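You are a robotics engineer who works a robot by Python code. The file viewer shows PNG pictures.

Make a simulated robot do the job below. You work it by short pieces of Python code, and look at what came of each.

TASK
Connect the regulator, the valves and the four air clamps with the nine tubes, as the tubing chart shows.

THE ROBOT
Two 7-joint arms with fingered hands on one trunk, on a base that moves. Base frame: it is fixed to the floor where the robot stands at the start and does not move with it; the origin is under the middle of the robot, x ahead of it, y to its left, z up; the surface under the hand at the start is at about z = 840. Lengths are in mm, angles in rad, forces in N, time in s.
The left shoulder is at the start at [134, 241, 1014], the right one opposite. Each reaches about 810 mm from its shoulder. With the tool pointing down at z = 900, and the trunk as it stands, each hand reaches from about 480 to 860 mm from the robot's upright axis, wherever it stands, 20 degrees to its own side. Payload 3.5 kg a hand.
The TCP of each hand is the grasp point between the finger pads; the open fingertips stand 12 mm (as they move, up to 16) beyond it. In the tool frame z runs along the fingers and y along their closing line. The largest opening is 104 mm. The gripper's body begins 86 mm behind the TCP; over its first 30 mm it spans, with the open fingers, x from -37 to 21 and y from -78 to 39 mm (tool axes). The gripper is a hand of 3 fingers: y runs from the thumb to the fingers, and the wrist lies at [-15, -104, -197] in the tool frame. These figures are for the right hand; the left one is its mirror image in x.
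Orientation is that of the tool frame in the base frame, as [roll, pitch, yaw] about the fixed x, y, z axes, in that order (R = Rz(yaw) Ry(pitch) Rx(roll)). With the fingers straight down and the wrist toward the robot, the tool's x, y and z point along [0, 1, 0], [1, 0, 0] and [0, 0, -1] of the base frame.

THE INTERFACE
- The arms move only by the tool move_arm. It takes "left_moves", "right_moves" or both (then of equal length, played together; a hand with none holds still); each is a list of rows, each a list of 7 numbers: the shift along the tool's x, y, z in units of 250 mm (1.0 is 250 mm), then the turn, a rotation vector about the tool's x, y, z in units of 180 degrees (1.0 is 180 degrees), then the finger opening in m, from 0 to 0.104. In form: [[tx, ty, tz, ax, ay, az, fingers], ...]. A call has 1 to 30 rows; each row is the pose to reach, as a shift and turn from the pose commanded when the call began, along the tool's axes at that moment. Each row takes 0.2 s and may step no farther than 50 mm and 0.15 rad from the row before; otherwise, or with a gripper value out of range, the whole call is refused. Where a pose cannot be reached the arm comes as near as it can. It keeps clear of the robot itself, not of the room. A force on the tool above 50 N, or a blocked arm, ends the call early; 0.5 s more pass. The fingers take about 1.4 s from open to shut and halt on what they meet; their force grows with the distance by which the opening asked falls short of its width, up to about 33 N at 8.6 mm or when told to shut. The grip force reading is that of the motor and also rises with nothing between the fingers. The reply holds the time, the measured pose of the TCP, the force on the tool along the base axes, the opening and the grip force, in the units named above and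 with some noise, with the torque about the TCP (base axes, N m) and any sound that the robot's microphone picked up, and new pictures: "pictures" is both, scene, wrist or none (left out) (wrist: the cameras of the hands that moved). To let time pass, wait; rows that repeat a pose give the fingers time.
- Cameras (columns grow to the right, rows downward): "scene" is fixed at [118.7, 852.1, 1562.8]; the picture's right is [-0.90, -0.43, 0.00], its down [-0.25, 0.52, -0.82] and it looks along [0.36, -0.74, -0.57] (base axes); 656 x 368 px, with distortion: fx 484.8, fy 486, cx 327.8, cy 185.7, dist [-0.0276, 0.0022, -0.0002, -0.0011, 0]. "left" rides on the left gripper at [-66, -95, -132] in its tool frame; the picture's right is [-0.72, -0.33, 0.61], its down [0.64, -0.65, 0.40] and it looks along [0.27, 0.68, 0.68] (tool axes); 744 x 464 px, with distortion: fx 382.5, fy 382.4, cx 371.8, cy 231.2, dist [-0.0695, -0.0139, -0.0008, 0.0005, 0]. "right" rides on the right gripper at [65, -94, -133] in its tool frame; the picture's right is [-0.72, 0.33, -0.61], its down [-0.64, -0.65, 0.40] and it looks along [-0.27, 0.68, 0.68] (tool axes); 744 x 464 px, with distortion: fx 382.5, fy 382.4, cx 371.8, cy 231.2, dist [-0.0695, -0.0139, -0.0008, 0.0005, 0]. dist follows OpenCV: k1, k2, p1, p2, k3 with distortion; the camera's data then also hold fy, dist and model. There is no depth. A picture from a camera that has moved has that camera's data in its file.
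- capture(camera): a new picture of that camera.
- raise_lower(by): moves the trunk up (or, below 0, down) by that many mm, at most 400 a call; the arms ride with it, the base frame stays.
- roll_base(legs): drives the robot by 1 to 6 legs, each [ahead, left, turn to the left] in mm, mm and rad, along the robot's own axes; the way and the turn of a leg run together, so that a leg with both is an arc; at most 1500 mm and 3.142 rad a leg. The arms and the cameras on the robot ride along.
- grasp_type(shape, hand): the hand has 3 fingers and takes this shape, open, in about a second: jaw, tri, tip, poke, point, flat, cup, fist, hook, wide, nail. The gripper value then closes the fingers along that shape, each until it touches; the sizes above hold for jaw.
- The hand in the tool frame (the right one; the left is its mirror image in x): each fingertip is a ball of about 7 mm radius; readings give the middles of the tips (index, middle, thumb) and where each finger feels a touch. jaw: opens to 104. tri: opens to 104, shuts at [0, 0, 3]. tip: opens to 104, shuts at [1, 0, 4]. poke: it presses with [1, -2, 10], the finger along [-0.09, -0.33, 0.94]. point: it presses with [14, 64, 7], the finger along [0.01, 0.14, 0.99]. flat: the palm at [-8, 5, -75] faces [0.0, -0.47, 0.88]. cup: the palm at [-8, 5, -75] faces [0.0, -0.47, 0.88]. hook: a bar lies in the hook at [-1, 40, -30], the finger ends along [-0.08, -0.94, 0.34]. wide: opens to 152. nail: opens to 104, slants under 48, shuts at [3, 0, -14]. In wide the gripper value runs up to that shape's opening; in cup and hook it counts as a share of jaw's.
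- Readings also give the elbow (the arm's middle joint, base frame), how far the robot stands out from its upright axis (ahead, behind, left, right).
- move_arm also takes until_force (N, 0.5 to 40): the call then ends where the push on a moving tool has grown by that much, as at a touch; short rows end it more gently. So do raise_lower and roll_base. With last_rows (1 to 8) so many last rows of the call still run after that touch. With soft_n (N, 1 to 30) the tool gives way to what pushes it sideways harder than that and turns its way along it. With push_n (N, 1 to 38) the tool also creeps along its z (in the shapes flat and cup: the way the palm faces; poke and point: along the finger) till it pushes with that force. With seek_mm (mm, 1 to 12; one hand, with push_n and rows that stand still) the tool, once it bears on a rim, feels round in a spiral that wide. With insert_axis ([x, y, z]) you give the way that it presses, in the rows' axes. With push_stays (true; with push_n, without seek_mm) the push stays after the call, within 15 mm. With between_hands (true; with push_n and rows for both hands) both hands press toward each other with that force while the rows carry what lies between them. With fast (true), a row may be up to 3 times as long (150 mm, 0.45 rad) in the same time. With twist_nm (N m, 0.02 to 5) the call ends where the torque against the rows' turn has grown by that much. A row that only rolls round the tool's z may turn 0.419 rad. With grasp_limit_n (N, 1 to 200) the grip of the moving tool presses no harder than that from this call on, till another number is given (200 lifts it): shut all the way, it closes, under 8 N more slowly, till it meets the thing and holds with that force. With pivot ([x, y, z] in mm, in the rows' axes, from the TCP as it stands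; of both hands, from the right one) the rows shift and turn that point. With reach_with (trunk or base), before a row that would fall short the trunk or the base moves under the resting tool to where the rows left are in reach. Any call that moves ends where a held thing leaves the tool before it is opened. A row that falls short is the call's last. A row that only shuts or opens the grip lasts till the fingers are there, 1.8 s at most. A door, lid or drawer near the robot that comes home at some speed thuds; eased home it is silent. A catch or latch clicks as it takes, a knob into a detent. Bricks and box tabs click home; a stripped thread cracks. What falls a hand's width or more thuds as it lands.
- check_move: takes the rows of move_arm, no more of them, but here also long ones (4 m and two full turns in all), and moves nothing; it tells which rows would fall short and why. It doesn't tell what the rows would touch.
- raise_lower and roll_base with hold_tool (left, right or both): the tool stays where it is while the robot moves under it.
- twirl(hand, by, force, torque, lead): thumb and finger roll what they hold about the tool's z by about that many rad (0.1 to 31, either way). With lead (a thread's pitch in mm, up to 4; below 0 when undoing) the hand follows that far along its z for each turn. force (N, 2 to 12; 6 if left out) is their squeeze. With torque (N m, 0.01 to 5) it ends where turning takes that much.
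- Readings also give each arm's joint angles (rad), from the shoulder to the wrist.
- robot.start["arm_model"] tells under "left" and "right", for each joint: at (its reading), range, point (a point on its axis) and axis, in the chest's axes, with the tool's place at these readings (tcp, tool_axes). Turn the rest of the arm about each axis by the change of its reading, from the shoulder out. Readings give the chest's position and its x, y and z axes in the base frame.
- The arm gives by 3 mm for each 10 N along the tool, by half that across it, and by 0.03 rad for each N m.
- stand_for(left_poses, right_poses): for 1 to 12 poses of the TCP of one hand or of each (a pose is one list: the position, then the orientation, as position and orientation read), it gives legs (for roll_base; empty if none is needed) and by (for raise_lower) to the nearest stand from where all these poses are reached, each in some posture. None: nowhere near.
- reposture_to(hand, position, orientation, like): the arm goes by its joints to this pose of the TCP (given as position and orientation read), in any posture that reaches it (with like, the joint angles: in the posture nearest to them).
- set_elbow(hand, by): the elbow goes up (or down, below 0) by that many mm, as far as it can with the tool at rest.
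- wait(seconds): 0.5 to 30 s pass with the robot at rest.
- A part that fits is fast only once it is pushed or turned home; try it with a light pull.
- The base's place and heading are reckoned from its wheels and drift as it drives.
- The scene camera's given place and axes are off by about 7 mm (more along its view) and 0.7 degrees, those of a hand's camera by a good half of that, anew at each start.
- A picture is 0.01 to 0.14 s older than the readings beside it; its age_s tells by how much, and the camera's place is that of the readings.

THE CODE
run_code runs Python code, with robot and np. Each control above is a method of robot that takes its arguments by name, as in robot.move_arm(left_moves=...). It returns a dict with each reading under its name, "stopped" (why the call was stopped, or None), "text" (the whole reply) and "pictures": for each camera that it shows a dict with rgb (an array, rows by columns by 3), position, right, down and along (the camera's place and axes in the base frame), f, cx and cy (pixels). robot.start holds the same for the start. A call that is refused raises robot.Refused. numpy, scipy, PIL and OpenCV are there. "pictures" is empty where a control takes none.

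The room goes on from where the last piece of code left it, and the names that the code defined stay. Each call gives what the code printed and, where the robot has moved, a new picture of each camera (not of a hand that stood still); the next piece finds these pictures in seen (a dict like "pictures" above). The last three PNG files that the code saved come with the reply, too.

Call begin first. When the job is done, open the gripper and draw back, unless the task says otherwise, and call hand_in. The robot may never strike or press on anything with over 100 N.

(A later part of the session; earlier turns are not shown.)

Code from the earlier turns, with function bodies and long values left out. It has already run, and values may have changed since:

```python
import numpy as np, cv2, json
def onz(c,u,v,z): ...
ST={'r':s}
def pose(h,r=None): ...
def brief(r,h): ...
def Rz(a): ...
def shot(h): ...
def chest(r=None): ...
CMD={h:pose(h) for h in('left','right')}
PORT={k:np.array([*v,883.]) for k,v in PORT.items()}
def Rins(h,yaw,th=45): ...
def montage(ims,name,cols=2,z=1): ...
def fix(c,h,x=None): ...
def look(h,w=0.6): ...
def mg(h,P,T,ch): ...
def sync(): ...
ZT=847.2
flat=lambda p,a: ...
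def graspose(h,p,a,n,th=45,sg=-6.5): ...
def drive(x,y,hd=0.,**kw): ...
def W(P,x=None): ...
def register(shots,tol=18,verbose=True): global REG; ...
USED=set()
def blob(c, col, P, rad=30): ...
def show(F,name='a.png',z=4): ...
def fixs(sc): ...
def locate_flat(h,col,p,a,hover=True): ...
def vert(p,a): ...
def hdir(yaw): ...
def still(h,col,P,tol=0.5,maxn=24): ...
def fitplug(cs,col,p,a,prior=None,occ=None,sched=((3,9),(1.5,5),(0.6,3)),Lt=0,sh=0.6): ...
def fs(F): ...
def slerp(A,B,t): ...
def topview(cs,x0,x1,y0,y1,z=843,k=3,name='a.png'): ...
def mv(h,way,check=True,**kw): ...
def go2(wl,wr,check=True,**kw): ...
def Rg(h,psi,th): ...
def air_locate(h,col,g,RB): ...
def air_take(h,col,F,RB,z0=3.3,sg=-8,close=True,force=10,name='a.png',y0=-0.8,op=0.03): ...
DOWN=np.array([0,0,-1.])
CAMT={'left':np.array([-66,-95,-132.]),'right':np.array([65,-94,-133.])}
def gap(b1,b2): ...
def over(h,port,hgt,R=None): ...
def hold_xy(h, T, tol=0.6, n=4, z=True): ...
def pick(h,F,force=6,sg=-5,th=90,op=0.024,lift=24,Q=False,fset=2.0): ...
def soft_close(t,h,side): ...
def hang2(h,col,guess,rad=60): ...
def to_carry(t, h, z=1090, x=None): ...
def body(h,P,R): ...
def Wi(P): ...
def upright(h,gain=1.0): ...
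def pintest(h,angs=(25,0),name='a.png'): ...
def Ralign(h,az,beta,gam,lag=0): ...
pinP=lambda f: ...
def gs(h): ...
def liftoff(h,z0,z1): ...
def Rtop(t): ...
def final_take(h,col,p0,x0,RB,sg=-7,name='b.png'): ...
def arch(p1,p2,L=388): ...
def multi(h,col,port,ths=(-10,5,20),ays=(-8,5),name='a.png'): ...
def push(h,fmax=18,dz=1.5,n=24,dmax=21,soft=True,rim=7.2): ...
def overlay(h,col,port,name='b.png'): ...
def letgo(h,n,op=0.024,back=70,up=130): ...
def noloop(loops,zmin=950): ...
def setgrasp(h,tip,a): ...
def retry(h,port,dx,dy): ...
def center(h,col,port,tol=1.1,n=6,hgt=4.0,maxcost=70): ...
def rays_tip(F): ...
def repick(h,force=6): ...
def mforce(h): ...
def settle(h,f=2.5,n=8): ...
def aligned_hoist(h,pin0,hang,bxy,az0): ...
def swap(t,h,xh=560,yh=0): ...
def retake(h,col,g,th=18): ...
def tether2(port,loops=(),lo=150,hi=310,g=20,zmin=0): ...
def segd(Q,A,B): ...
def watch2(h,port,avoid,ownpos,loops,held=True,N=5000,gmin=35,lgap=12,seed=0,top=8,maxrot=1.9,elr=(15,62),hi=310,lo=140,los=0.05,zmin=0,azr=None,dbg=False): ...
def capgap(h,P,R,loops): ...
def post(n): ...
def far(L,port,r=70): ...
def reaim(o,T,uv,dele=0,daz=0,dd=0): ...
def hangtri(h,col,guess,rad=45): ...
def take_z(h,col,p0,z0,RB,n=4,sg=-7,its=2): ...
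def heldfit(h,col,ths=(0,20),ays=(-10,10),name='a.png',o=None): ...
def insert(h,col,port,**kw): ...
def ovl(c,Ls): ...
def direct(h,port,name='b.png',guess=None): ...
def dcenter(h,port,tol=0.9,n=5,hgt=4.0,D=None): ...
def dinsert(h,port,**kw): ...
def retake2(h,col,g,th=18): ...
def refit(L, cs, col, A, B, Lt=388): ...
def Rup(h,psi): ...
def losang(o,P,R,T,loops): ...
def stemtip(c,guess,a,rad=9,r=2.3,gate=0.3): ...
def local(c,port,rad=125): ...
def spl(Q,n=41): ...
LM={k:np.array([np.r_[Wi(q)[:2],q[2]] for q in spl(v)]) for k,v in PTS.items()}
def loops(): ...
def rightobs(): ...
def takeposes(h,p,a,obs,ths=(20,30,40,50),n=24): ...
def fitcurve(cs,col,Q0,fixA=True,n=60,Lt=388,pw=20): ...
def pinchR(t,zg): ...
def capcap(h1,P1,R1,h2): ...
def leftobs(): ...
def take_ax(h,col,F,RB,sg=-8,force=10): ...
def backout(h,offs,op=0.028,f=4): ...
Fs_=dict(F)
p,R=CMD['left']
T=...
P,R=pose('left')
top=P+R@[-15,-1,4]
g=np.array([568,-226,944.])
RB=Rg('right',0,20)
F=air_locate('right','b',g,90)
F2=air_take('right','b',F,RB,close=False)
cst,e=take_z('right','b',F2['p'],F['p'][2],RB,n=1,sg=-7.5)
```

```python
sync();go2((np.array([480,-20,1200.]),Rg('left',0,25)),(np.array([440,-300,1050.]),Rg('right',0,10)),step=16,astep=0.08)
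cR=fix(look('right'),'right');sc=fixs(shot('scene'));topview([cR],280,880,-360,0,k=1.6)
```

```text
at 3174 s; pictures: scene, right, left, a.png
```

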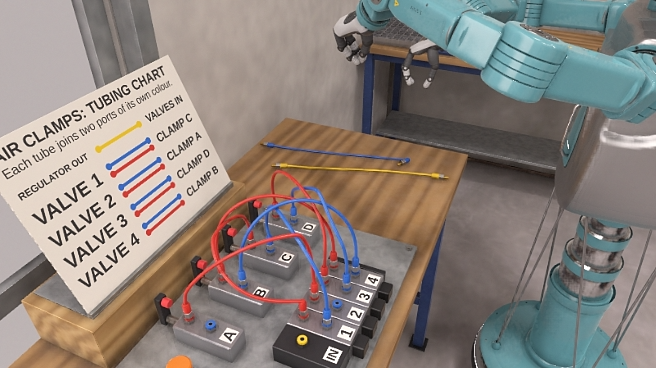

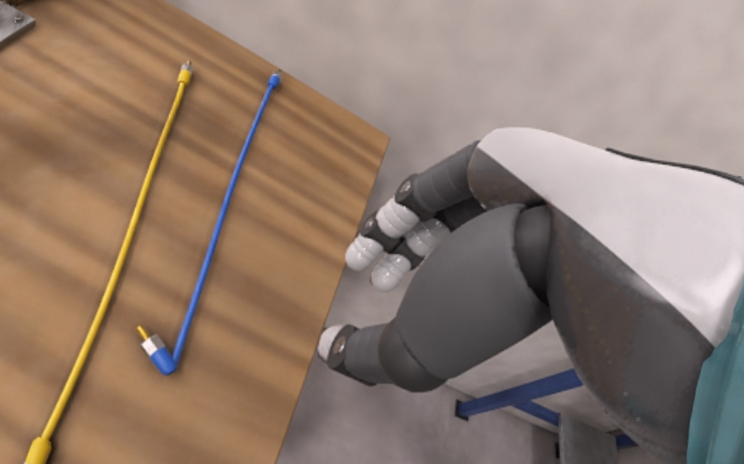

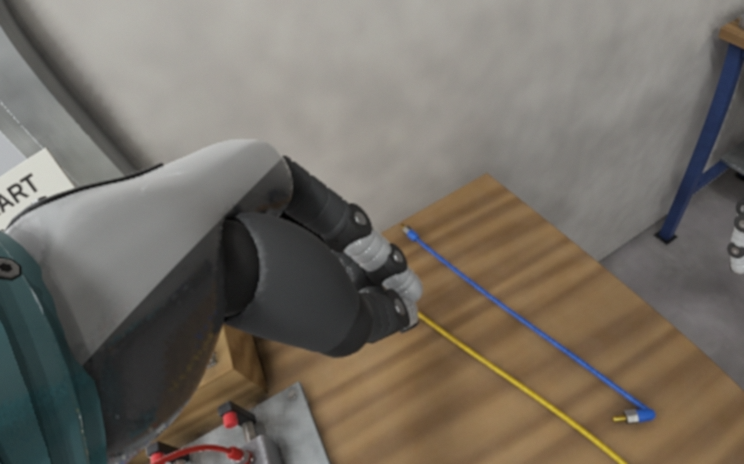

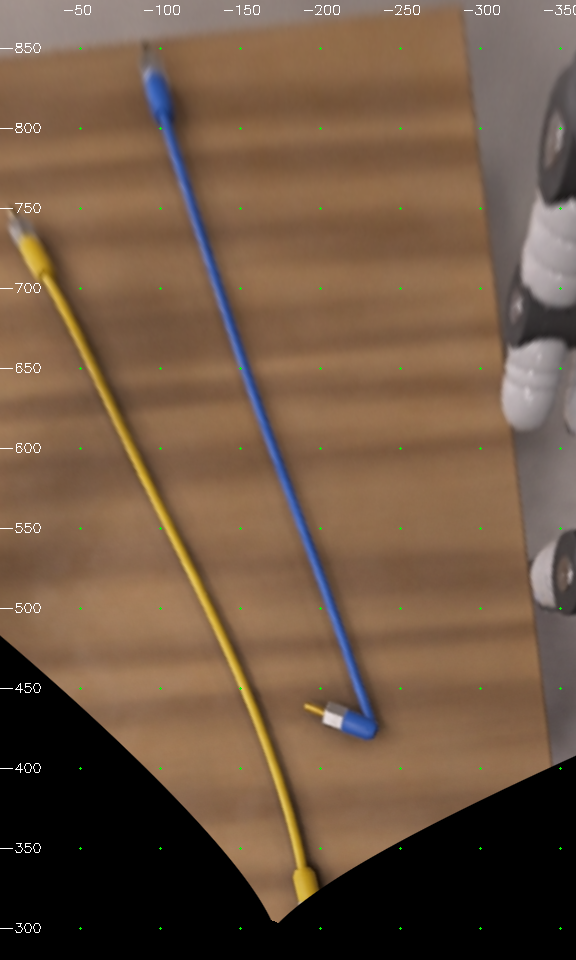

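```python
mv('left',(np.array([400,20,1200.]),Rg('left',0,15),0.03),step=16)
drive(-110,50)
R90=graspose('right',np.array([420,-240,ZT]),hdir(185),DOWN,90,-5)[1]
mv('right',(np.array([400,-215,935.]),R90,0.07),step=16,astep=0.1)
c=fix(look('right'),'right');b=blob(c,'b',np.array([425,-222,ZT]),45);P0=onz(c,b[0],b[1],ZT+1)
Fs=[fitplug([c],'b',P0+hdir(a)*9,hdir(a),flat) for a in(60,85)];F=min(Fs,key=lambda f:f['cost']);print(fs(F));show(F,'b.png');print(ST['r']['right_fingertips'])
topview([c],340,540,-330,-130)
```

```text
base [-105.5, 57.1, -0.005] None []
p[ 431.6 -216.1  847.5] a[19.6 53.8 -0.2] cost 2.9 off[0.0] dr[-0.1] b[1.07]
[[8.8, 42.2, 3.9], [-8.7, 42.3, 3.2], [0.0, -43.3, 2.9]]
at 3183 s; pictures: scene, right, left, b.png, a.png
```

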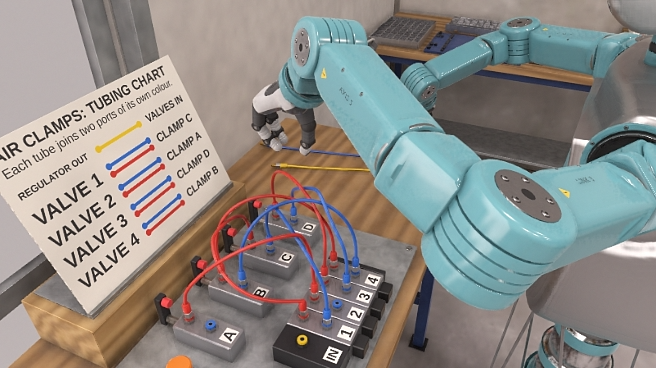

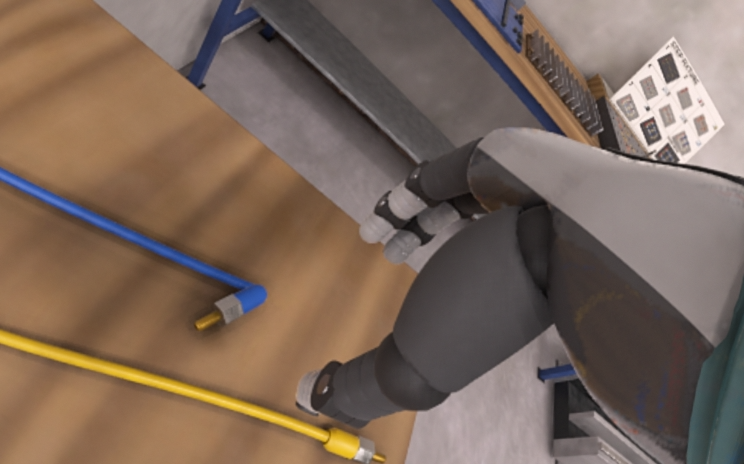

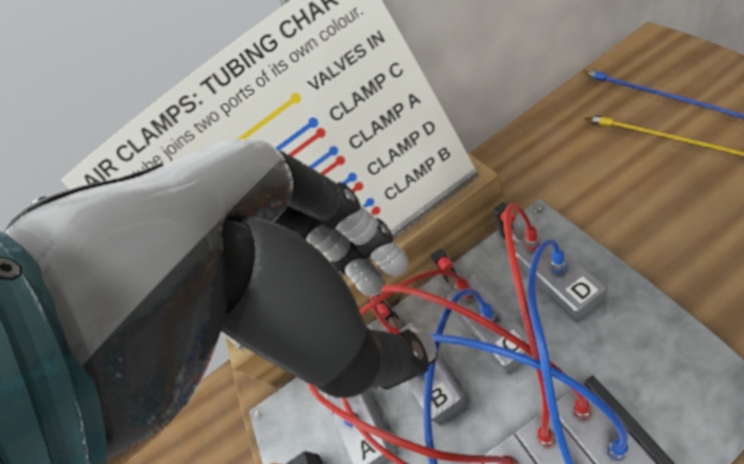

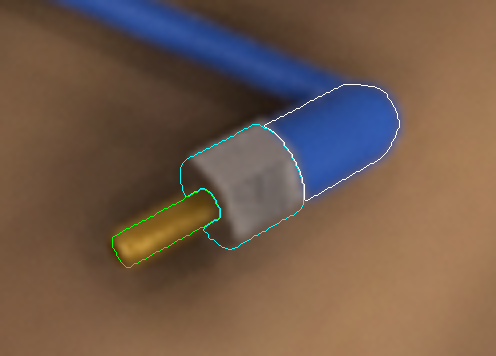

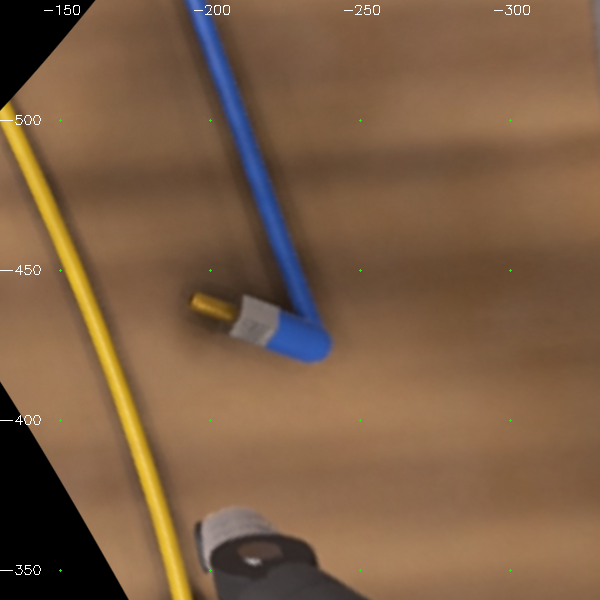

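```python
pv=F['p']-19*F['a'];off=R90@np.array([0,-43.3,0])
def thumb_at(an,r,z=854.): return np.r_[pv[:2]+r*hdir(an)[:2]-off[:2],z]
mv('right',[(thumb_at(44,41,880),R90)],step=10);hold_xy('right',thumb_at(44,41,866),1.0,2)
p,R=CMD['right'];r=mv('right',(p+[0,0,-15],R),step=1.5,until_force=2.5);print(brief(r,'right'))
p,R=CMD['right'];dz=p-pose('right')[0];z=pose('right')[0][2]+1.5
r=mv('right',[(thumb_at(a,rr,z)+dz*[1,1,0],R90) for a,rr in((55,38),(75,36),(95,36),(115,36),(135,36),(155,36),(172,36),(184,36))],step=3,until_force=5,strict=False);print(brief(r,'right'))
p,R=CMD['right'];mv('right',[(p+[0,4,25],R),(np.array([385,-225,935.]),R90)],step=10)
c=fix(look('right'),'right');topview([c],320,520,-330,-130)
```

```text
t3190 right p[ 460.5 -247.3  852.1] F[0.4 0.7 1.5] w70.0 g0.1 stop:None
t3198 right p[ 391.4 -279.7  854. ] F[ 0.4 -0.9  0.6] w69.9 g0.0 stop:None
at 3201 s; pictures: scene, right, a.png
```

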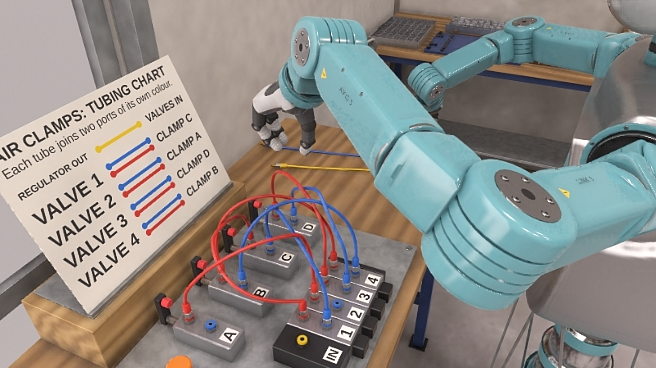

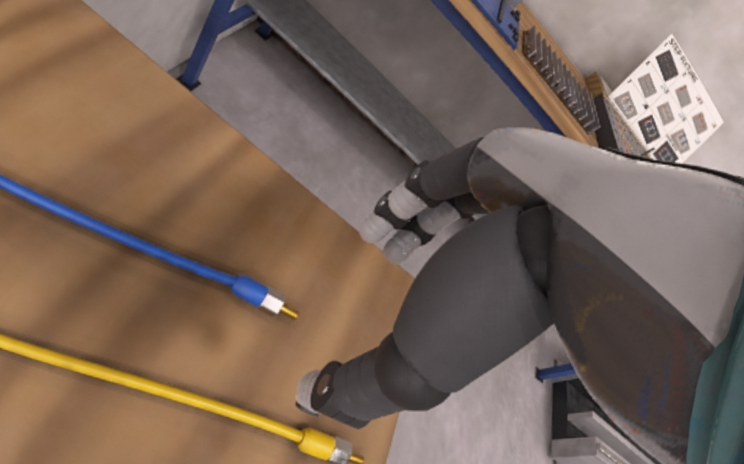

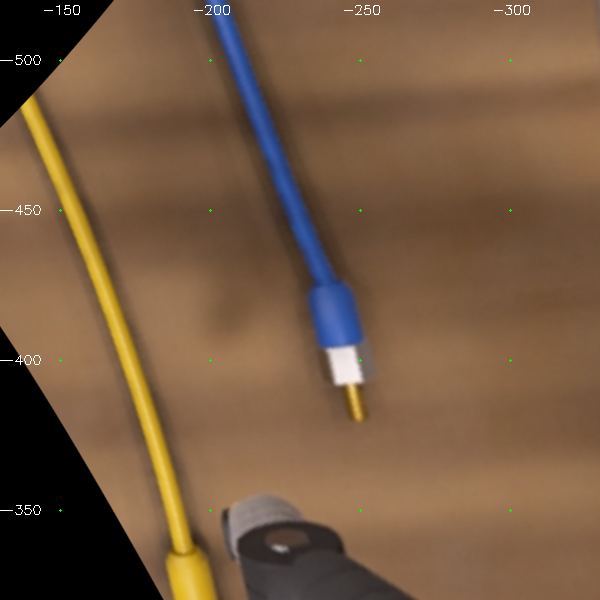

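```python
F=locate_flat('right','b',np.array([405,-242,ZT]),hdir(192));T=pick('right',F)
for k in range(4):
    Fi=np.array(ST['r']['right_fingertips']);d=T[:,2]-Fi[:,2];w_=ST['r']['right_width'];print(d,w_)
    if max(d[0],d[2])<1.3 and d[1]<2.6 and w_<10: break
    T=repick('right')
```

```text
p[ 406.6 -241.7  847.4] a[-55.8 -13.2   0.1] cost 4.3 off[0.0] dr[0.] b[1.02]
t3207 right p[ 410.8 -242.4  851.1] F[0.7 0.  0.8] w25.2 g0.1  [ 411.2 -241.1  850.8]
z 851.0 F 0.2 --- | z 852.0 F 2.3 --o | z 851.8 F 3.9 o-- | z 851.7 F 4.5 o-o | 
t3212 right p[ 412.1 -239.8  852.6] F[-0.6  0.4  5.9] w5.3 g3.
touch  [[9.0, 5.4, 4.9], [-8.2, 5.4, 1.7], [0.2, -9.4, 4.1]] tips [[8.3, 9.9, 3.9], [-8.4, 10.7, 3.4], [0.4, -15.0, 3.2]] w 8.8 7.7
[ 1.  -1.2  0.6] 7.7
at 3215 s; pictures: scene, right
```

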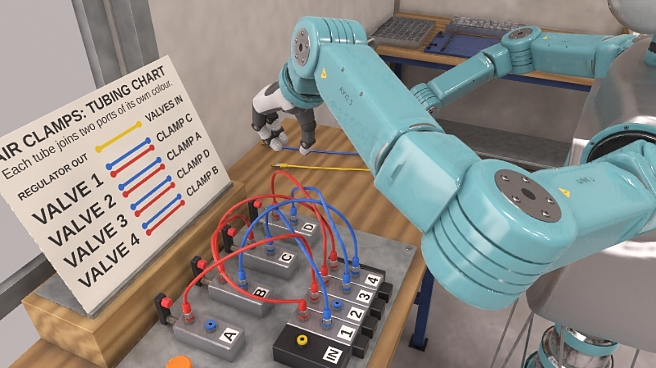

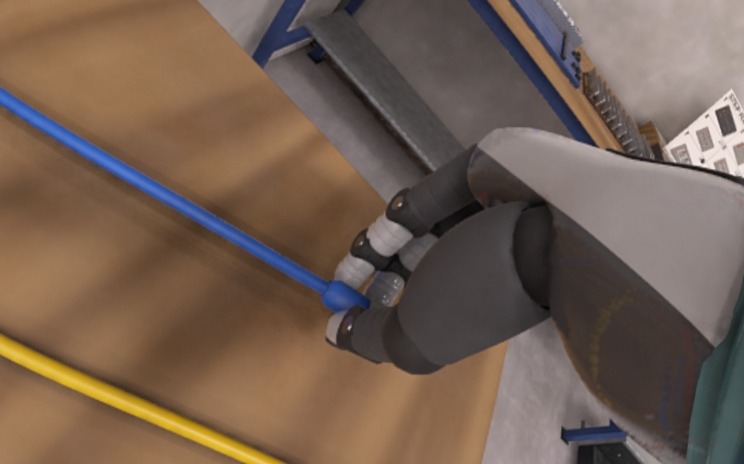

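```python
aligned_hoist('right',(822,-100),(560,-160),(-110,-90),18)
mv('left',([470,50,1120],Rins('left',-85,45)),step=20,astep=0.1)
P,R=pose('right');top=P+R@[15,-1,4];c,g=hang2('left','b',top-[0,0,400],50);print(top,g,gs('right'))
g=g-[0,0,9];RB=Rg('left',0,20)
F=air_locate('left','b',g,-90);F2=air_take('left','b',F,RB,close=False);print(gs('right'))
cst,e=take_z('left','b',F2['p'],F['p'][2],RB,n=1,sg=-7.5)
if cst<15 and np.linalg.norm(e)<3.5: soft_close('left','right',-1)
```

```text
z [4.4, 1.9, 3.2] w7.7 | z [4.5, 1.9, 3.4] w7.7 | base [-108.8, -90.7, -0.003] None []
z [5.5, 1.4, 4.3] w7.5 | z [5.3, 2.0, 3.4] w7.4 | z [5.1, 1.8, 4.6] w7.4 | z [4.8, 2.3, 4.0] w7.4 | z [4.9, 1.3, 3.9] w9.2
[ 561.6 -172.7 1347.8] [ 565.4 -169.9  953.6] z [4.4, 1.7, 3.7] w9.2
hang [0.0, 0.0] p[ 574.7 -181.3  932.8] a[  0.2   0.2 -57.3] cost 3.9 off[0.2, 0.1] dr[-0.1  0. ] b[0.67, 0.87]
3 views p[ 575.1 -182.1  932.4] a[  0.2   0.2 -57.3] cost 4.8 off[0.2, 0.5, 0.9] dr[-0.1  0.  -0. ] b[0.66, 0.87, 0.14]
Traceback (most recent call last):
  File "code348", line 5, in <module>
    F=air_locate('left','b',g,-90);F2=air_take('left','b',F,RB,close=False);print(gs('right'))
                                      ~~~~~~~~^^^^^^^^^^^^^^^^^^^^^^^^^^^^^
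  File "code96", line 9, in air_take
    P,R=pose(h);mv(h,[(CMD[h][0]+ap(F['p'])-P,CMD[h][1])],step=10);fc=still(h,col,F['p']+[0,0,10])
                ~~^^^^^^^^^^^^^^^^^^^^^^^^^^^^^^^^^^^^^^^^^^^^^^^^
  File "code79", line 8, in mv
    try: need(h,way,45)
         ~~~~^^^^^^^^^^
  File "code78", line 31, in need
    if not t.startswith('every'): raise RuntimeError('unreachable: '+t[:330])
                                  ^^^^^^^^^^^^^^^^^^^^^^^^^^^^^^^^^^^^^^^^^^^
RuntimeError: unreachable: left hand would fall short: row 1 (row 1: the arm is stretched; short by 19.0 mm and 0.0 rad; the last pose is in reach with the trunk moved by -150.0 mm; with reach_with the robot looks for a place from which the rows are in reach)
left fingertips at the last pose, as now bent (base frame): [[598.0, -192.0, 943.0], [599.0, -176
at 3263 s; pictures: scene, right, left
```

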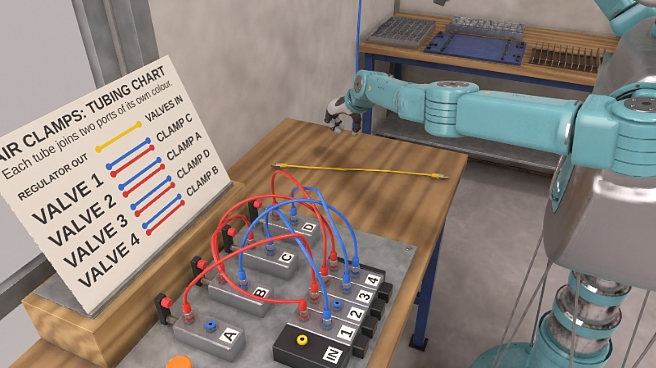

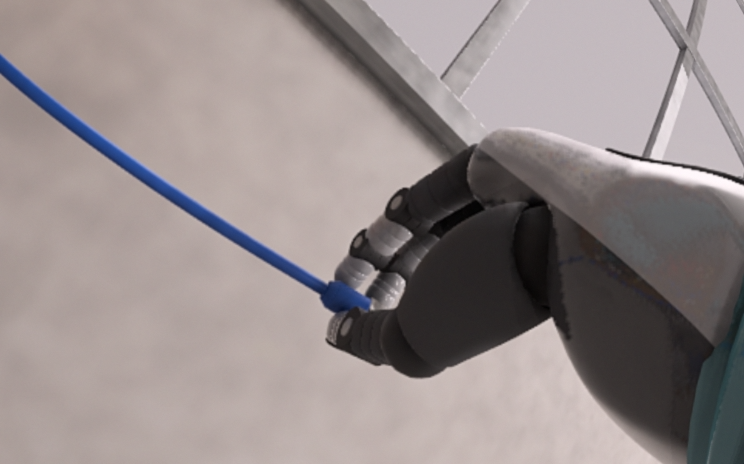

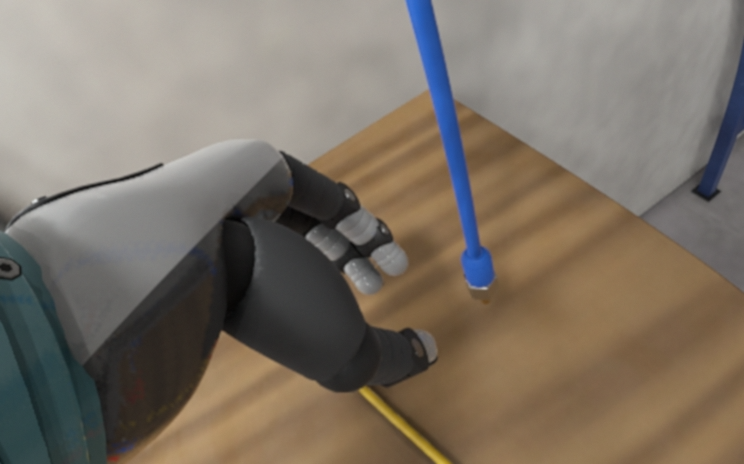

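```python
drive(-100,-165,hold_tool='both');print(gs('right'))
c3=still('left','b',F['p']+[0,0,10],0.8,12);z0=F['p'][2]
F2=fitplug([c3],'b',F['p'],DOWN,lambda p,a:vert(p,a)+[(p[2]-z0)*3],sched=((4,12),(2,6),(0.6,3)));print('40 off',fs(F2));assert F2['cost']<30
gp=F2['p']+[0,0,7.5]-RB@np.array([-0.3,-0.8,3.3]);mv('left',(CMD['left'][0]+gp-pose('left')[0],RB),step=10)
cst,e=take_z('left','b',F2['p'],z0,RB,n=2,its=3,sg=-7.5)
if cst<15 and np.linalg.norm(e)<3.5: soft_close('left','right',-1)
```

```text
base [-102.9, -162.8, -0.004] None []
z [4.6, 2.1, 4.2] w9.7
40 off p[ 576.8 -182.8  932.8] a[  0.4   0.1 -57.3] cost 0.5 off[0.0] dr[-0.] b[0.13]
[ 575.3 -181.   932.8] e [-1.6 -0.1  0.9] ptp [0.1 0.2 0.1] cost 0.5
[ 575.8 -180.8  932.8] e [-0.2 -0.8  1.1] ptp [0.  0.1 0.1] cost 0.7
t3272 [[-5.6, 6.5, 2.8], [5.3, 7.1, 6.7], [0.1, -6.0, 3.2]] g2.1 w6.0 T[0.01, 0.02, 0.0] t3272 [[9.0, 4.0, 5.0], [-9.3, 5.1, 2.1], [0.2, -9.1, 3.9]] g5.9 w9.7 T[-0.01, -0.01, -0.04]
t3273 [[-4.1, 6.0, 3.6], [4.6, 6.6, 5.2], [0.0, -5.1, 3.0]] g2.1 w6.4 T[0.0, -0.02, 0.0]
t3274 [[-4.7, 5.7, 2.5], [4.9, 8.5, 6.0], [0.1, -5.8, 3.1]] g5.7 w5.0 T[0.0, 0.0, -0.03]
t3275 [[-4.8, 5.3, 2.2], [6.0, 7.9, 6.3], [-0.5, -3.9, 2.7]] g9.7 w3.6 T[0.02, -0.02, -0.02]
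t3275 [[8.1, 4.1, 5.2], [-9.1, 5.6, 1.3], [0.0, -9.0, 3.9]] g6.2 w9.7 T[0.0, 0.02, 0.01]
at 3275 s; pictures: scene, right, left
```

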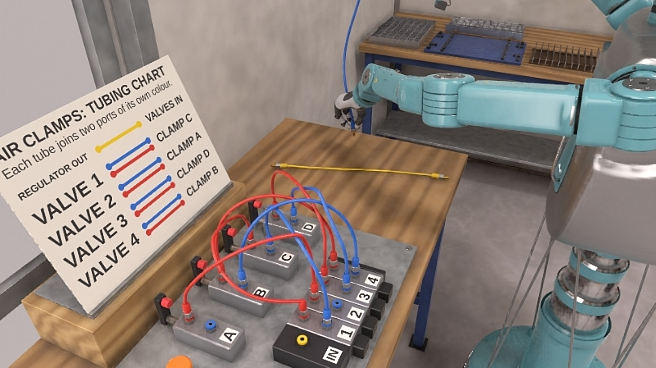

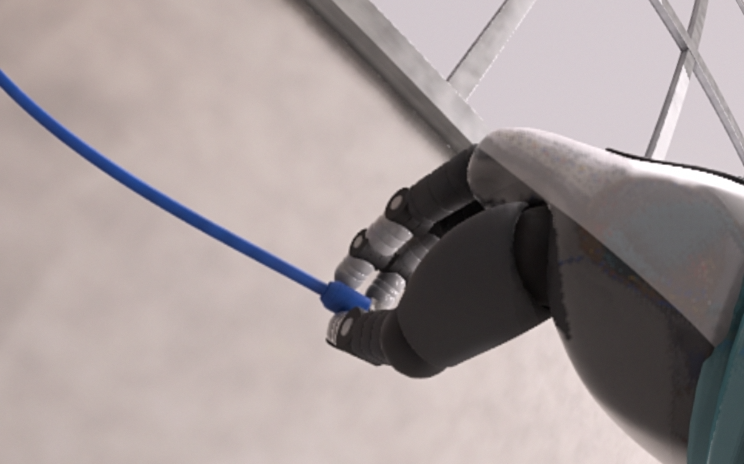

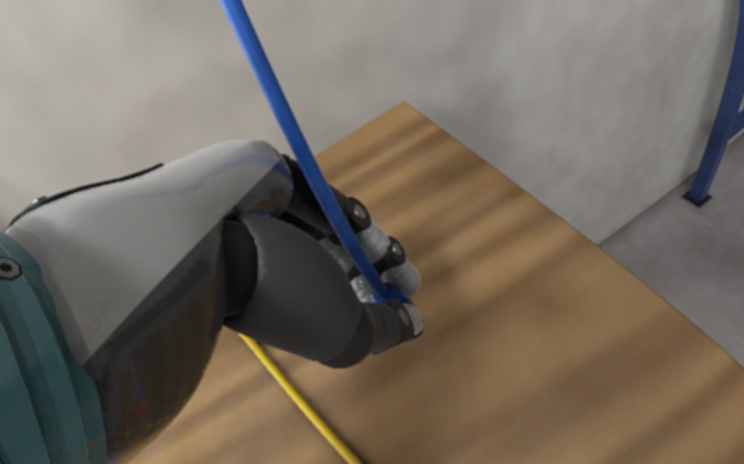

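```python
swap('left','right',560,-172)
print(gs('left'))
P0,e=hangtri('right','b',np.array([552,-188,950.]))
if e<4: print(retake2('right','b',P0-[0,0,9]),gs('left'),gs('right'))
```

```text
z [2.8, 6.2, 2.6] w2.3 | z [5.3, 1.7, 3.9] w7.8
z [0.8, 5.8, 3.1] w2.8 | z [5.5, 1.7, 4.5] w7.8
z [2.3, 5.4, 2.3] w2.8 | z [4.9, 2.3, 4.6] w6.9
z [2.3, 6.1, 3.3] w2.8 | z [6.0, 3.2, 4.1] w7.5
z [3.9, 5.4, 3.0] w2.8 | z [4.4, 2.1, 3.9] w7.5
z [3.1, 6.1, 3.1] w2.8 | z [5.4, 2.2, 3.5] w8.0
z [4.6, 5.7, 3.7] w2.8
hangtri [ 551.9 -210.2  965.2] [2.5, 2.5]
waited 23
hang [0.4, 0.4] p[ 559.5 -194.4  946.2] a[ -1.2   0.3 -57.3] cost 6.1 off[0.3, 0.4] dr[-0.5 -0.8] b[0.57, 0.64]
waited 4
40 off p[ 559.3 -192.4  946.2] a[ -0.7  -0.4 -57.3] cost 1.5 off[0.0] dr[-0.4] b[0.38]
[ 560.4 -192.3  946.2] e [ 0.9 -0.1  1.2] ptp [0.3 0.3 0.1] cost 0.5
[ 560.3 -192.   946.2] e [ 0.4  1.  -0.3] ptp [0.1 0.1 0. ] cost 0.4
t3329 [[5.9, 7.3, 3.7], [-4.8, 7.0, 6.3], [1.1, -4.9, 2.9]] g6.1 w5.1 T[0.0, 0.0, 0.02]
t3330 [[5.7, 6.9, 3.1], [-5.6, 6.8, 7.8], [1.1, -4.1, 3.8]] g10.0 w4.2 T[-0.01, -0.03, 0.0]
True z [1.2, 6.9, 3.3] w2.8 z [3.1, 7.8, 3.8] w4.2
at 3330 s; pictures: scene, right, left
```

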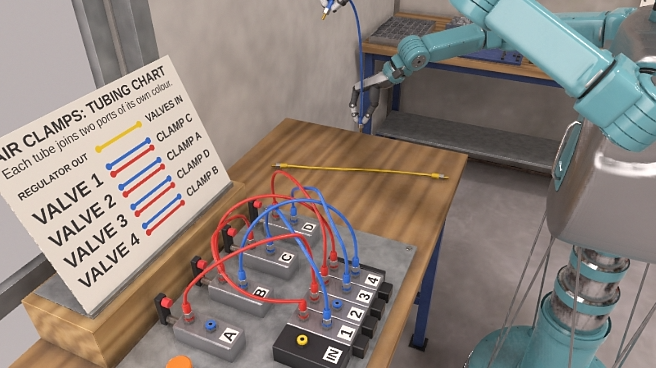

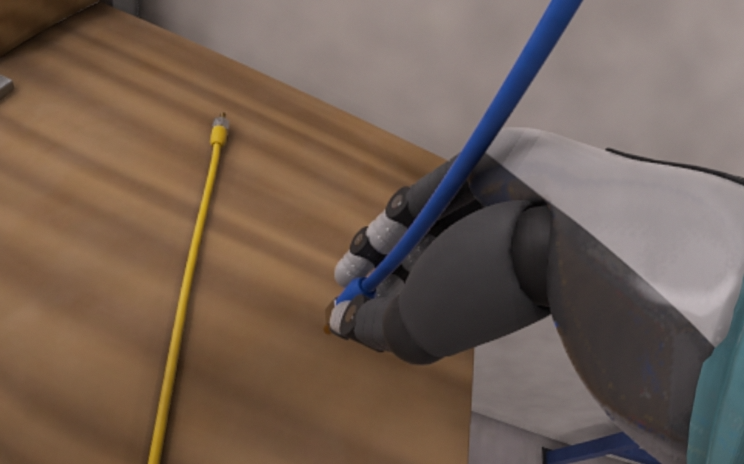

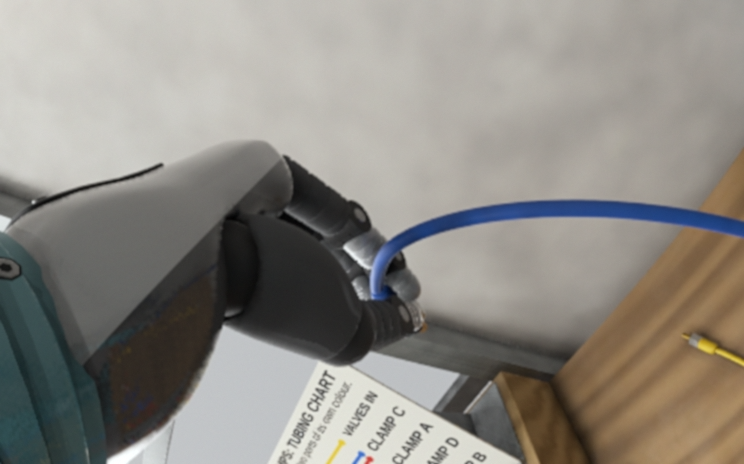

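```python
to_carry('left','right',z=1175)
drive(-235,400)
cL=fix(look('left'),'left');cR=fix(shot('right'),'right');register([cL,cR],tol=30);register([cL,cR],tol=10);print(gs('left'),gs('right'))
LOOPS=loops();montage([ovl(cR,LOOPS),ovl(cL,LOOPS)],'b.png',2)
h,o,port,col='right','left','b2','b';setgrasp(h,[-6,-1,37],[-11,-3,56])
for psi in(-30,-15,0,15):
    gp,gR=over(h,port,-5,Rup(h,psi));print(psi,capgap(h,gp,gR,LOOPS),mg(h,gp,gR,chest()))
gp,gR=over(h,port,22,Rup(h,0))
WP=watch2(o,port,body(h,gp,gR),gp+gR@CAMT[h],LOOPS+[post(n) for n in USED],N=20000,lo=165,hi=280,lgap=15,los=0.04,top=10,elr=(18,50),azr=(50,130),zmin=990,dbg=True)
```

```text
t3336 [[-5.4, 5.2, 3.7], [5.9, 8.7, 6.9], [0.4, -1.7, 3.0]] g10.2 w2.8 T[-0.01, -0.03, -0.02] | t3336 [[5.2, 7.7, 3.5], [-4.8, 7.0, 5.6], [-0.1, -3.9, 2.5]] g9.8 w4.2 T[-0.04, -0.04, -0.01]
base [-237.2, 410.2, 0.016] None []
REG [-37.06, 72.64, 0.32, 5.86] n 7 rms 0.94
REG [-37.06, 72.64, 0.32, 5.86] n 7 rms 0.94
z [3.4, 6.7, 3.2] w2.8 z [2.7, 6.1, 3.2] w4.1
-30 [47, 22, 62, 26, 17, 19, 6] 0.41
-15 [46, 30, 54, 21, 11, 13, 10] 0.61
0 [44, 31, 48, 20, 6, 8, 8] 0.80
15 [43, 29, 42, 23, 3, 7, 6] 0.84
683 {'t': 13220, 'l': 899, 'los': 2049, 'g': 46, 'ik': 103}
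[ 333.2  536.2 1020.9] z [ 0.6 -0.5 -0.6] y [ 0.3 -0.6  0.7] [ 0.8 -0.1] el 18 az 121 d 290 mm 0.75 gap 111 lg 71 bl 50 los 0.05 sc 3.7
[ 333.5  539.9 1013.6] z [ 0.8 -0.1 -0.6] y [ 0.4 -0.6  0.6] [ 0.8 -0.4] el 19 az 129 d 260 mm 0.53 gap 86 lg 78 bl 45 los 0.08 sc 3.8
[ 304.1  503.8 1065.7] z [ 0.8 -0.5 -0.4] y [-0.2 -0.8  0.6] [ 0.8 -0.1] el 18 az 121 d 290 mm 0.65 gap 58 lg 68 bl 50 los 0.05 sc 3.9
[361.4 528.  998.5] z [ 0.6 -0.2 -0.8] y [ 0.5 -0.7  0.5] [ 0.6 -0.4] el 26 az 120 d 260 mm 0.76 gap 98 lg 49 bl 42 los 0.05 sc 4.0
[373.1 523.7 990.3] z [-0.3 -0.8 -0.5] y [ 1.  -0.3 -0.1] [0.4 0.3] el 37 az 90 d 320 mm 0.82 gap 106 lg 37 bl 49 los 0.04 sc 4.1
[418.1 530.8 996.4] z [-0.2 -0.7 -0.7] y [ 0.9 -0.4  0.1] [0.7 0.3] el 39 az 84 d 320 mm 0.16 gap 133 lg 22 bl 51 los 0.05 sc 4.1
[361.6 529.2 997.3] z [ 0.5 -0.1 -0.9] y [ 0.5 -0.7  0.4] [ 0.7 -0.4] el 29 az 121 d 260 mm 0.77 gap 99 lg 50 bl 40 los 0.06 sc 4.1
[ 312.6  544.3 1015.2] z [ 0.7 -0.  -0.7] y [ 0.4 -0.8  0.5] [ 0.5 -0.4] el 21 az 130 d 290 mm 0.45 gap 80 lg 90 bl 43 los 0.07 sc 4.3
[405.4 540.8 997.6] z [-0.3 -0.6 -0.8] y [ 0.9 -0.3 -0.1] [0.7 0.2] el 46 az 82 d 320 mm 0.64 gap 136 lg 36 bl 47 los 0.07 sc 4.6
[ 345.1  510.  1044.8] z [ 0.7  0.  -0.7] y [ 0.4 -0.8  0.4] [ 0.7 -0.4] el 30 az 129 d 260 mm 0.54 gap 50 lg 58 bl 35 los 0.08 sc 4.6
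at 3340 s; pictures: scene, right, left, b.png
```

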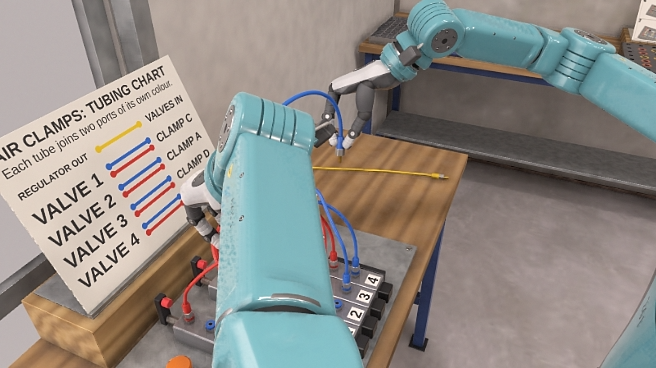

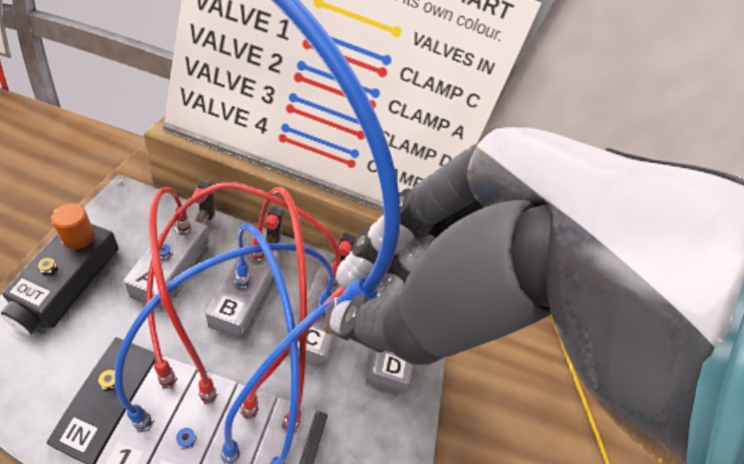

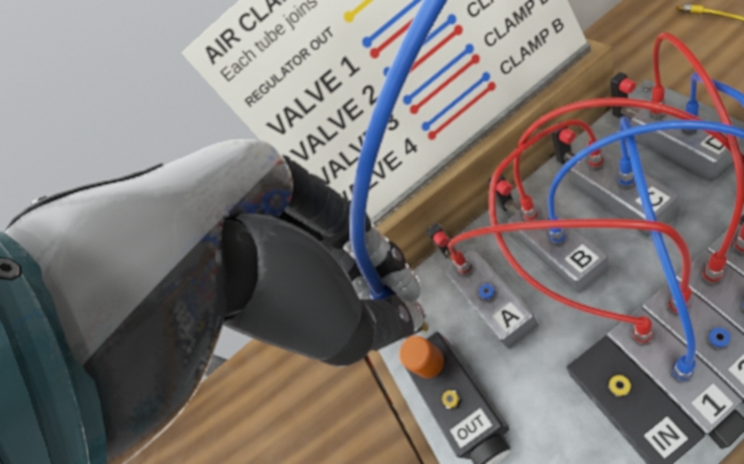

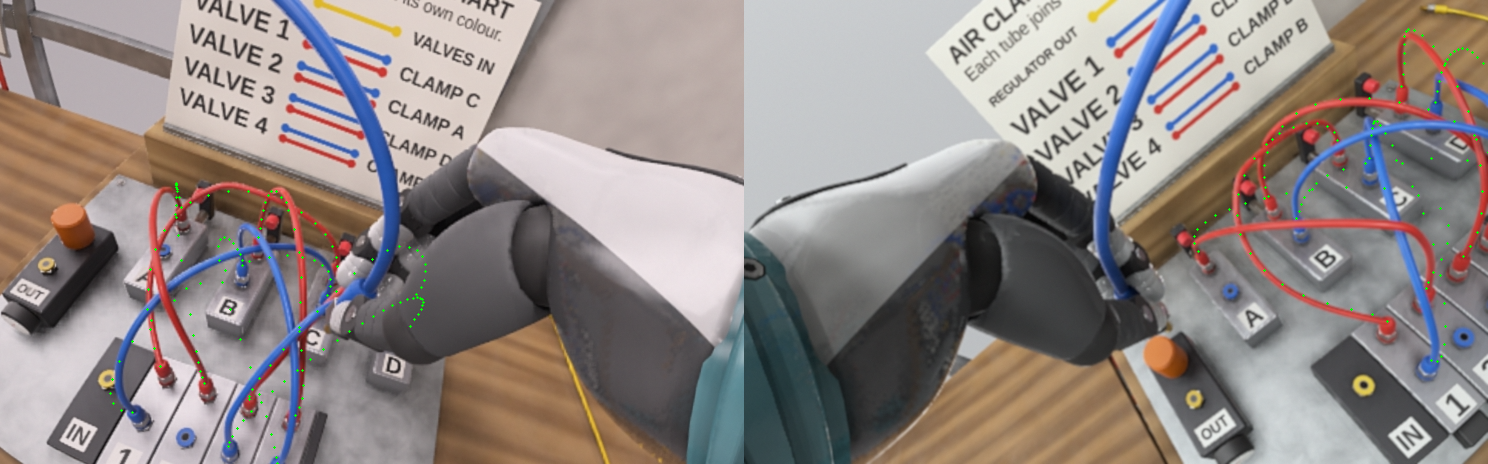

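```python
L0=np.array([W(q) for q in LM['Ar']]);L0=L0+np.sin(np.linspace(0,np.pi,len(L0)))[:,None]*[-15,25,-8]
LA=refit(L0,[cL,cR],'r','Ar','r2');LM['Ar']=np.array([np.r_[Wi(q)[:2],q[2]] for q in LA]);LOOPS=loops();print([LA[i].round().tolist() for i in np.linspace(0,len(LA)-1,7).astype(int)])
montage([ovl(cR,[LA]),ovl(cL,[LA])],'c.png',2)
w=WP[1];RL0=CMD['left'][1];B2=PORT['b2']
S=[((np.array([345,585,1135.]),slerp(RL0,w['R'],0.5)),(np.array([B2[0]-35,B2[1]-15,1140.]),gR)),
   ((np.array([335,555,1075.]),w['R']),(np.array([B2[0]-30,B2[1]-2,1035.]),gR)),
   ((w['P']+[0,-3,8],w['R']),(gp+[-16,0,4],gR))]
for wl,wr in S: print(gap(body('left',*wl),body('right',*wr)),min(capgap('left',*wl,LOOPS)),capgap('right',*wr,LOOPS))
for wl,wr in S:
    r=go2(wl,wr,step=10,astep=0.06);print(gs('left'),'|',gs('right'),r['right_contact_force'])
cL=fix(look('left'),'left');cR=fix(shot('right'),'right');register([cL,cR],tol=10)
F=multi(h,col,port,ths=(0,14),ays=(-8,3));D=direct(h,port)
```

```text
[[523.0, 532.0, 935.0], [503.0, 523.0, 992.0], [459.0, 495.0, 1034.0], [413.0, 456.0, 1062.0], [377.0, 417.0, 1067.0], [360.0, 389.0, 1017.0], [360.0, 380.0, 935.0]]
122.0933111397392 143 [202, 93, 132, 132, 83, 110, 114]
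112.87359077609403 106 [109, 35, 86, 76, 36, 54, 52]
87.43740830443116 92 [61, 32, 68, 38, 18, 26, 21]
z [5.2, 6.1, 2.8] w2.8 | z [2.9, 5.6, 2.2] w4.1 [0.5, -0.1, -0.5]
z [5.4, 6.7, 2.5] w2.8 | z [2.6, 6.3, 2.6] w4.1 [0.3, 0.9, -1.0]
z [7.0, 5.6, 2.6] w2.8 | z [2.8, 6.3, 2.9] w4.1 [-0.2, -0.2, 0.4]
REG [-37.85, 73.24, -0.69, 5.69] n 5 rms 1.73
0 -8 cost 35 [-7.4 -0.6 37.7] [-10.7  -3.9  56.2] [0.39, 0.6]
0 3 cost 35 [-7.4 -0.4 37.6] [-10.7  -3.3  56.2] [0.39, 0.6]
14 -8 cost 35 [-7.3 -0.6 37.7] [-10.8  -3.8  56.1] [0.39, 0.6]
14 3 cost 35 [-7.4 -0.6 37.6] [-10.9  -3.8  56.1] [0.39, 0.6]
direct tip-port [-17.2  -0.2  25.6] res [0.1, 0.1] [[0.41, 3.58, 2.78], [0.6, 4.76, 10.76]] [1, 2] tool tip [-7.  -1.6 37.2]
at 3350 s; pictures: scene, right, left, c.png, a.png, b.png
```

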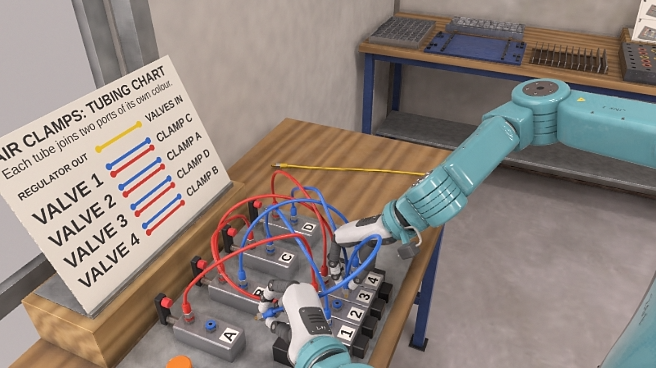

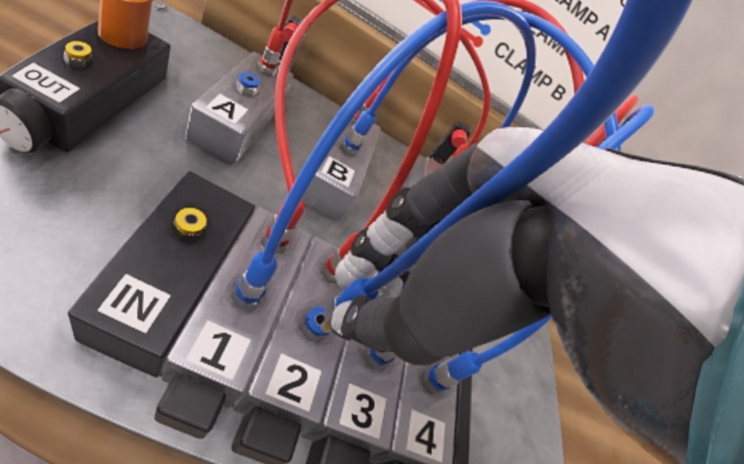

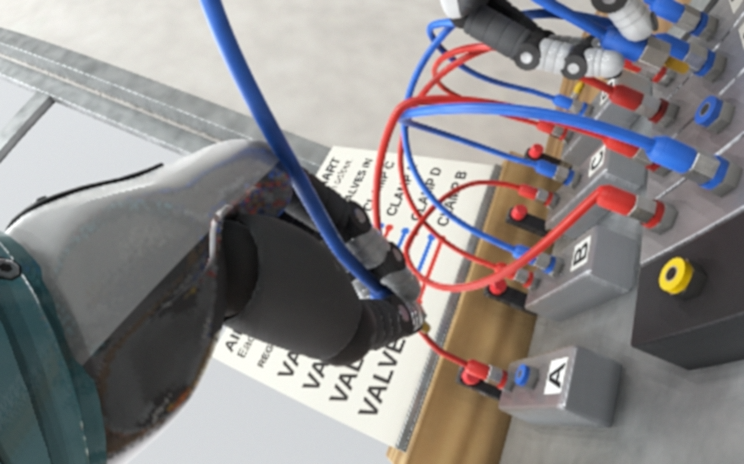

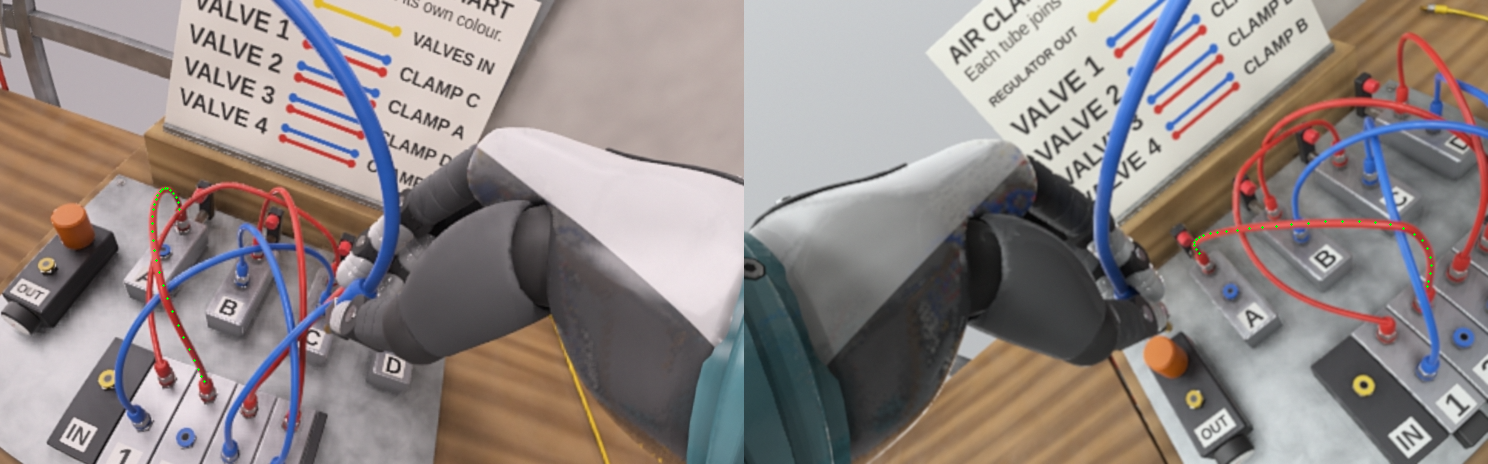

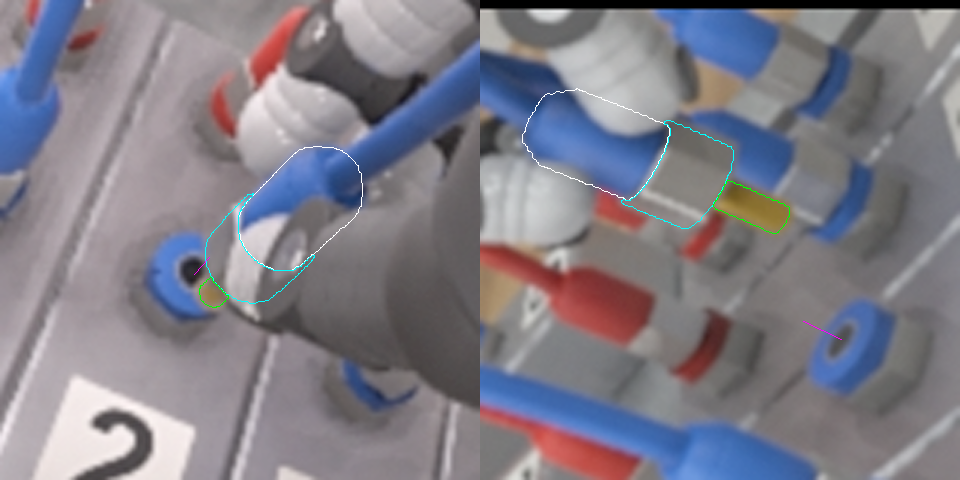

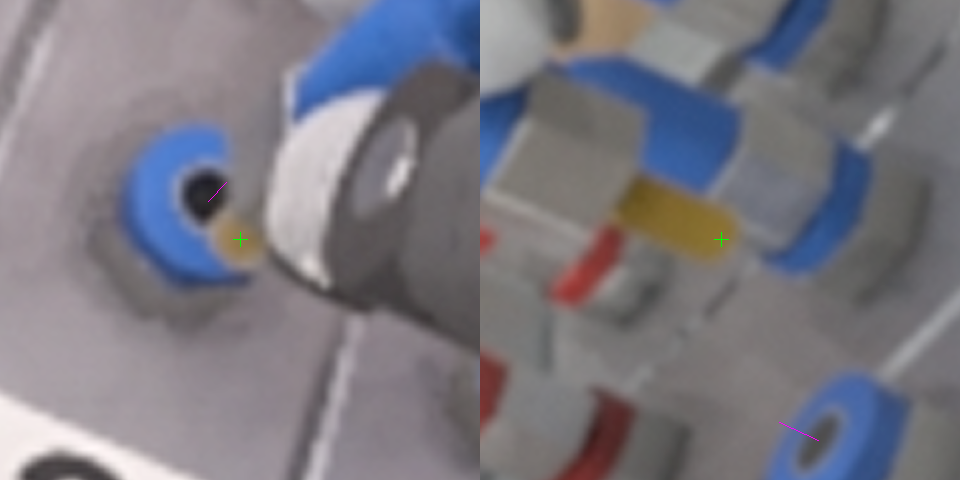

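```python
ok=insert(h,col,port,hgt=7,tol=1.0);print(ok,gs('left'),gs('right'))
```

```text
tip-port [-16.9  -0.3  25.7] tilt [-0.6  0.3] cost 36 off [0.3, 0.7] b [0.38, 0.59] [1, 2] tool [-2.5  0.8 13.1] [-10.8  -3.4  56.2]
tip-port [-0.3 -0.2  7.2] tilt [-0.9 -0.9] cost 16 off [0.4, 0.5] b [0.28, 0.59] [1, 1] tool [-2.6  1.4 12.7] [-12.   -3.7  55.9]
depth 3.3 [-0.5 -2.4] [-0.2, 0.2, 0.5]
d3.4 F1.9  | d5.6 F3.9  | d7.5 F2.9  | d8.0 F4.5  | d8.7 F6.6  | d8.4 F7.7  | d10.5 F8.6  | d11.0 F9.8  | d12.3 F12.0  | d14.6 F8.7 ['heard: snap'] | t3366 [[6.2, 6.5, 2.5], [-5.1, 7.3, 8.2], [-0.6, -4.8, 2.4]] g9.5 w5.3 T[-0.02, -0.07, 0.01]
pull [-0.23, 0.2, -4.75] rise 1.0 True
True z [6.2, 5.5, 2.6] w2.8 z [1.9, 8.2, 3.2] w4.6
at 3373 s; pictures: scene, right, b.png, a.png
```

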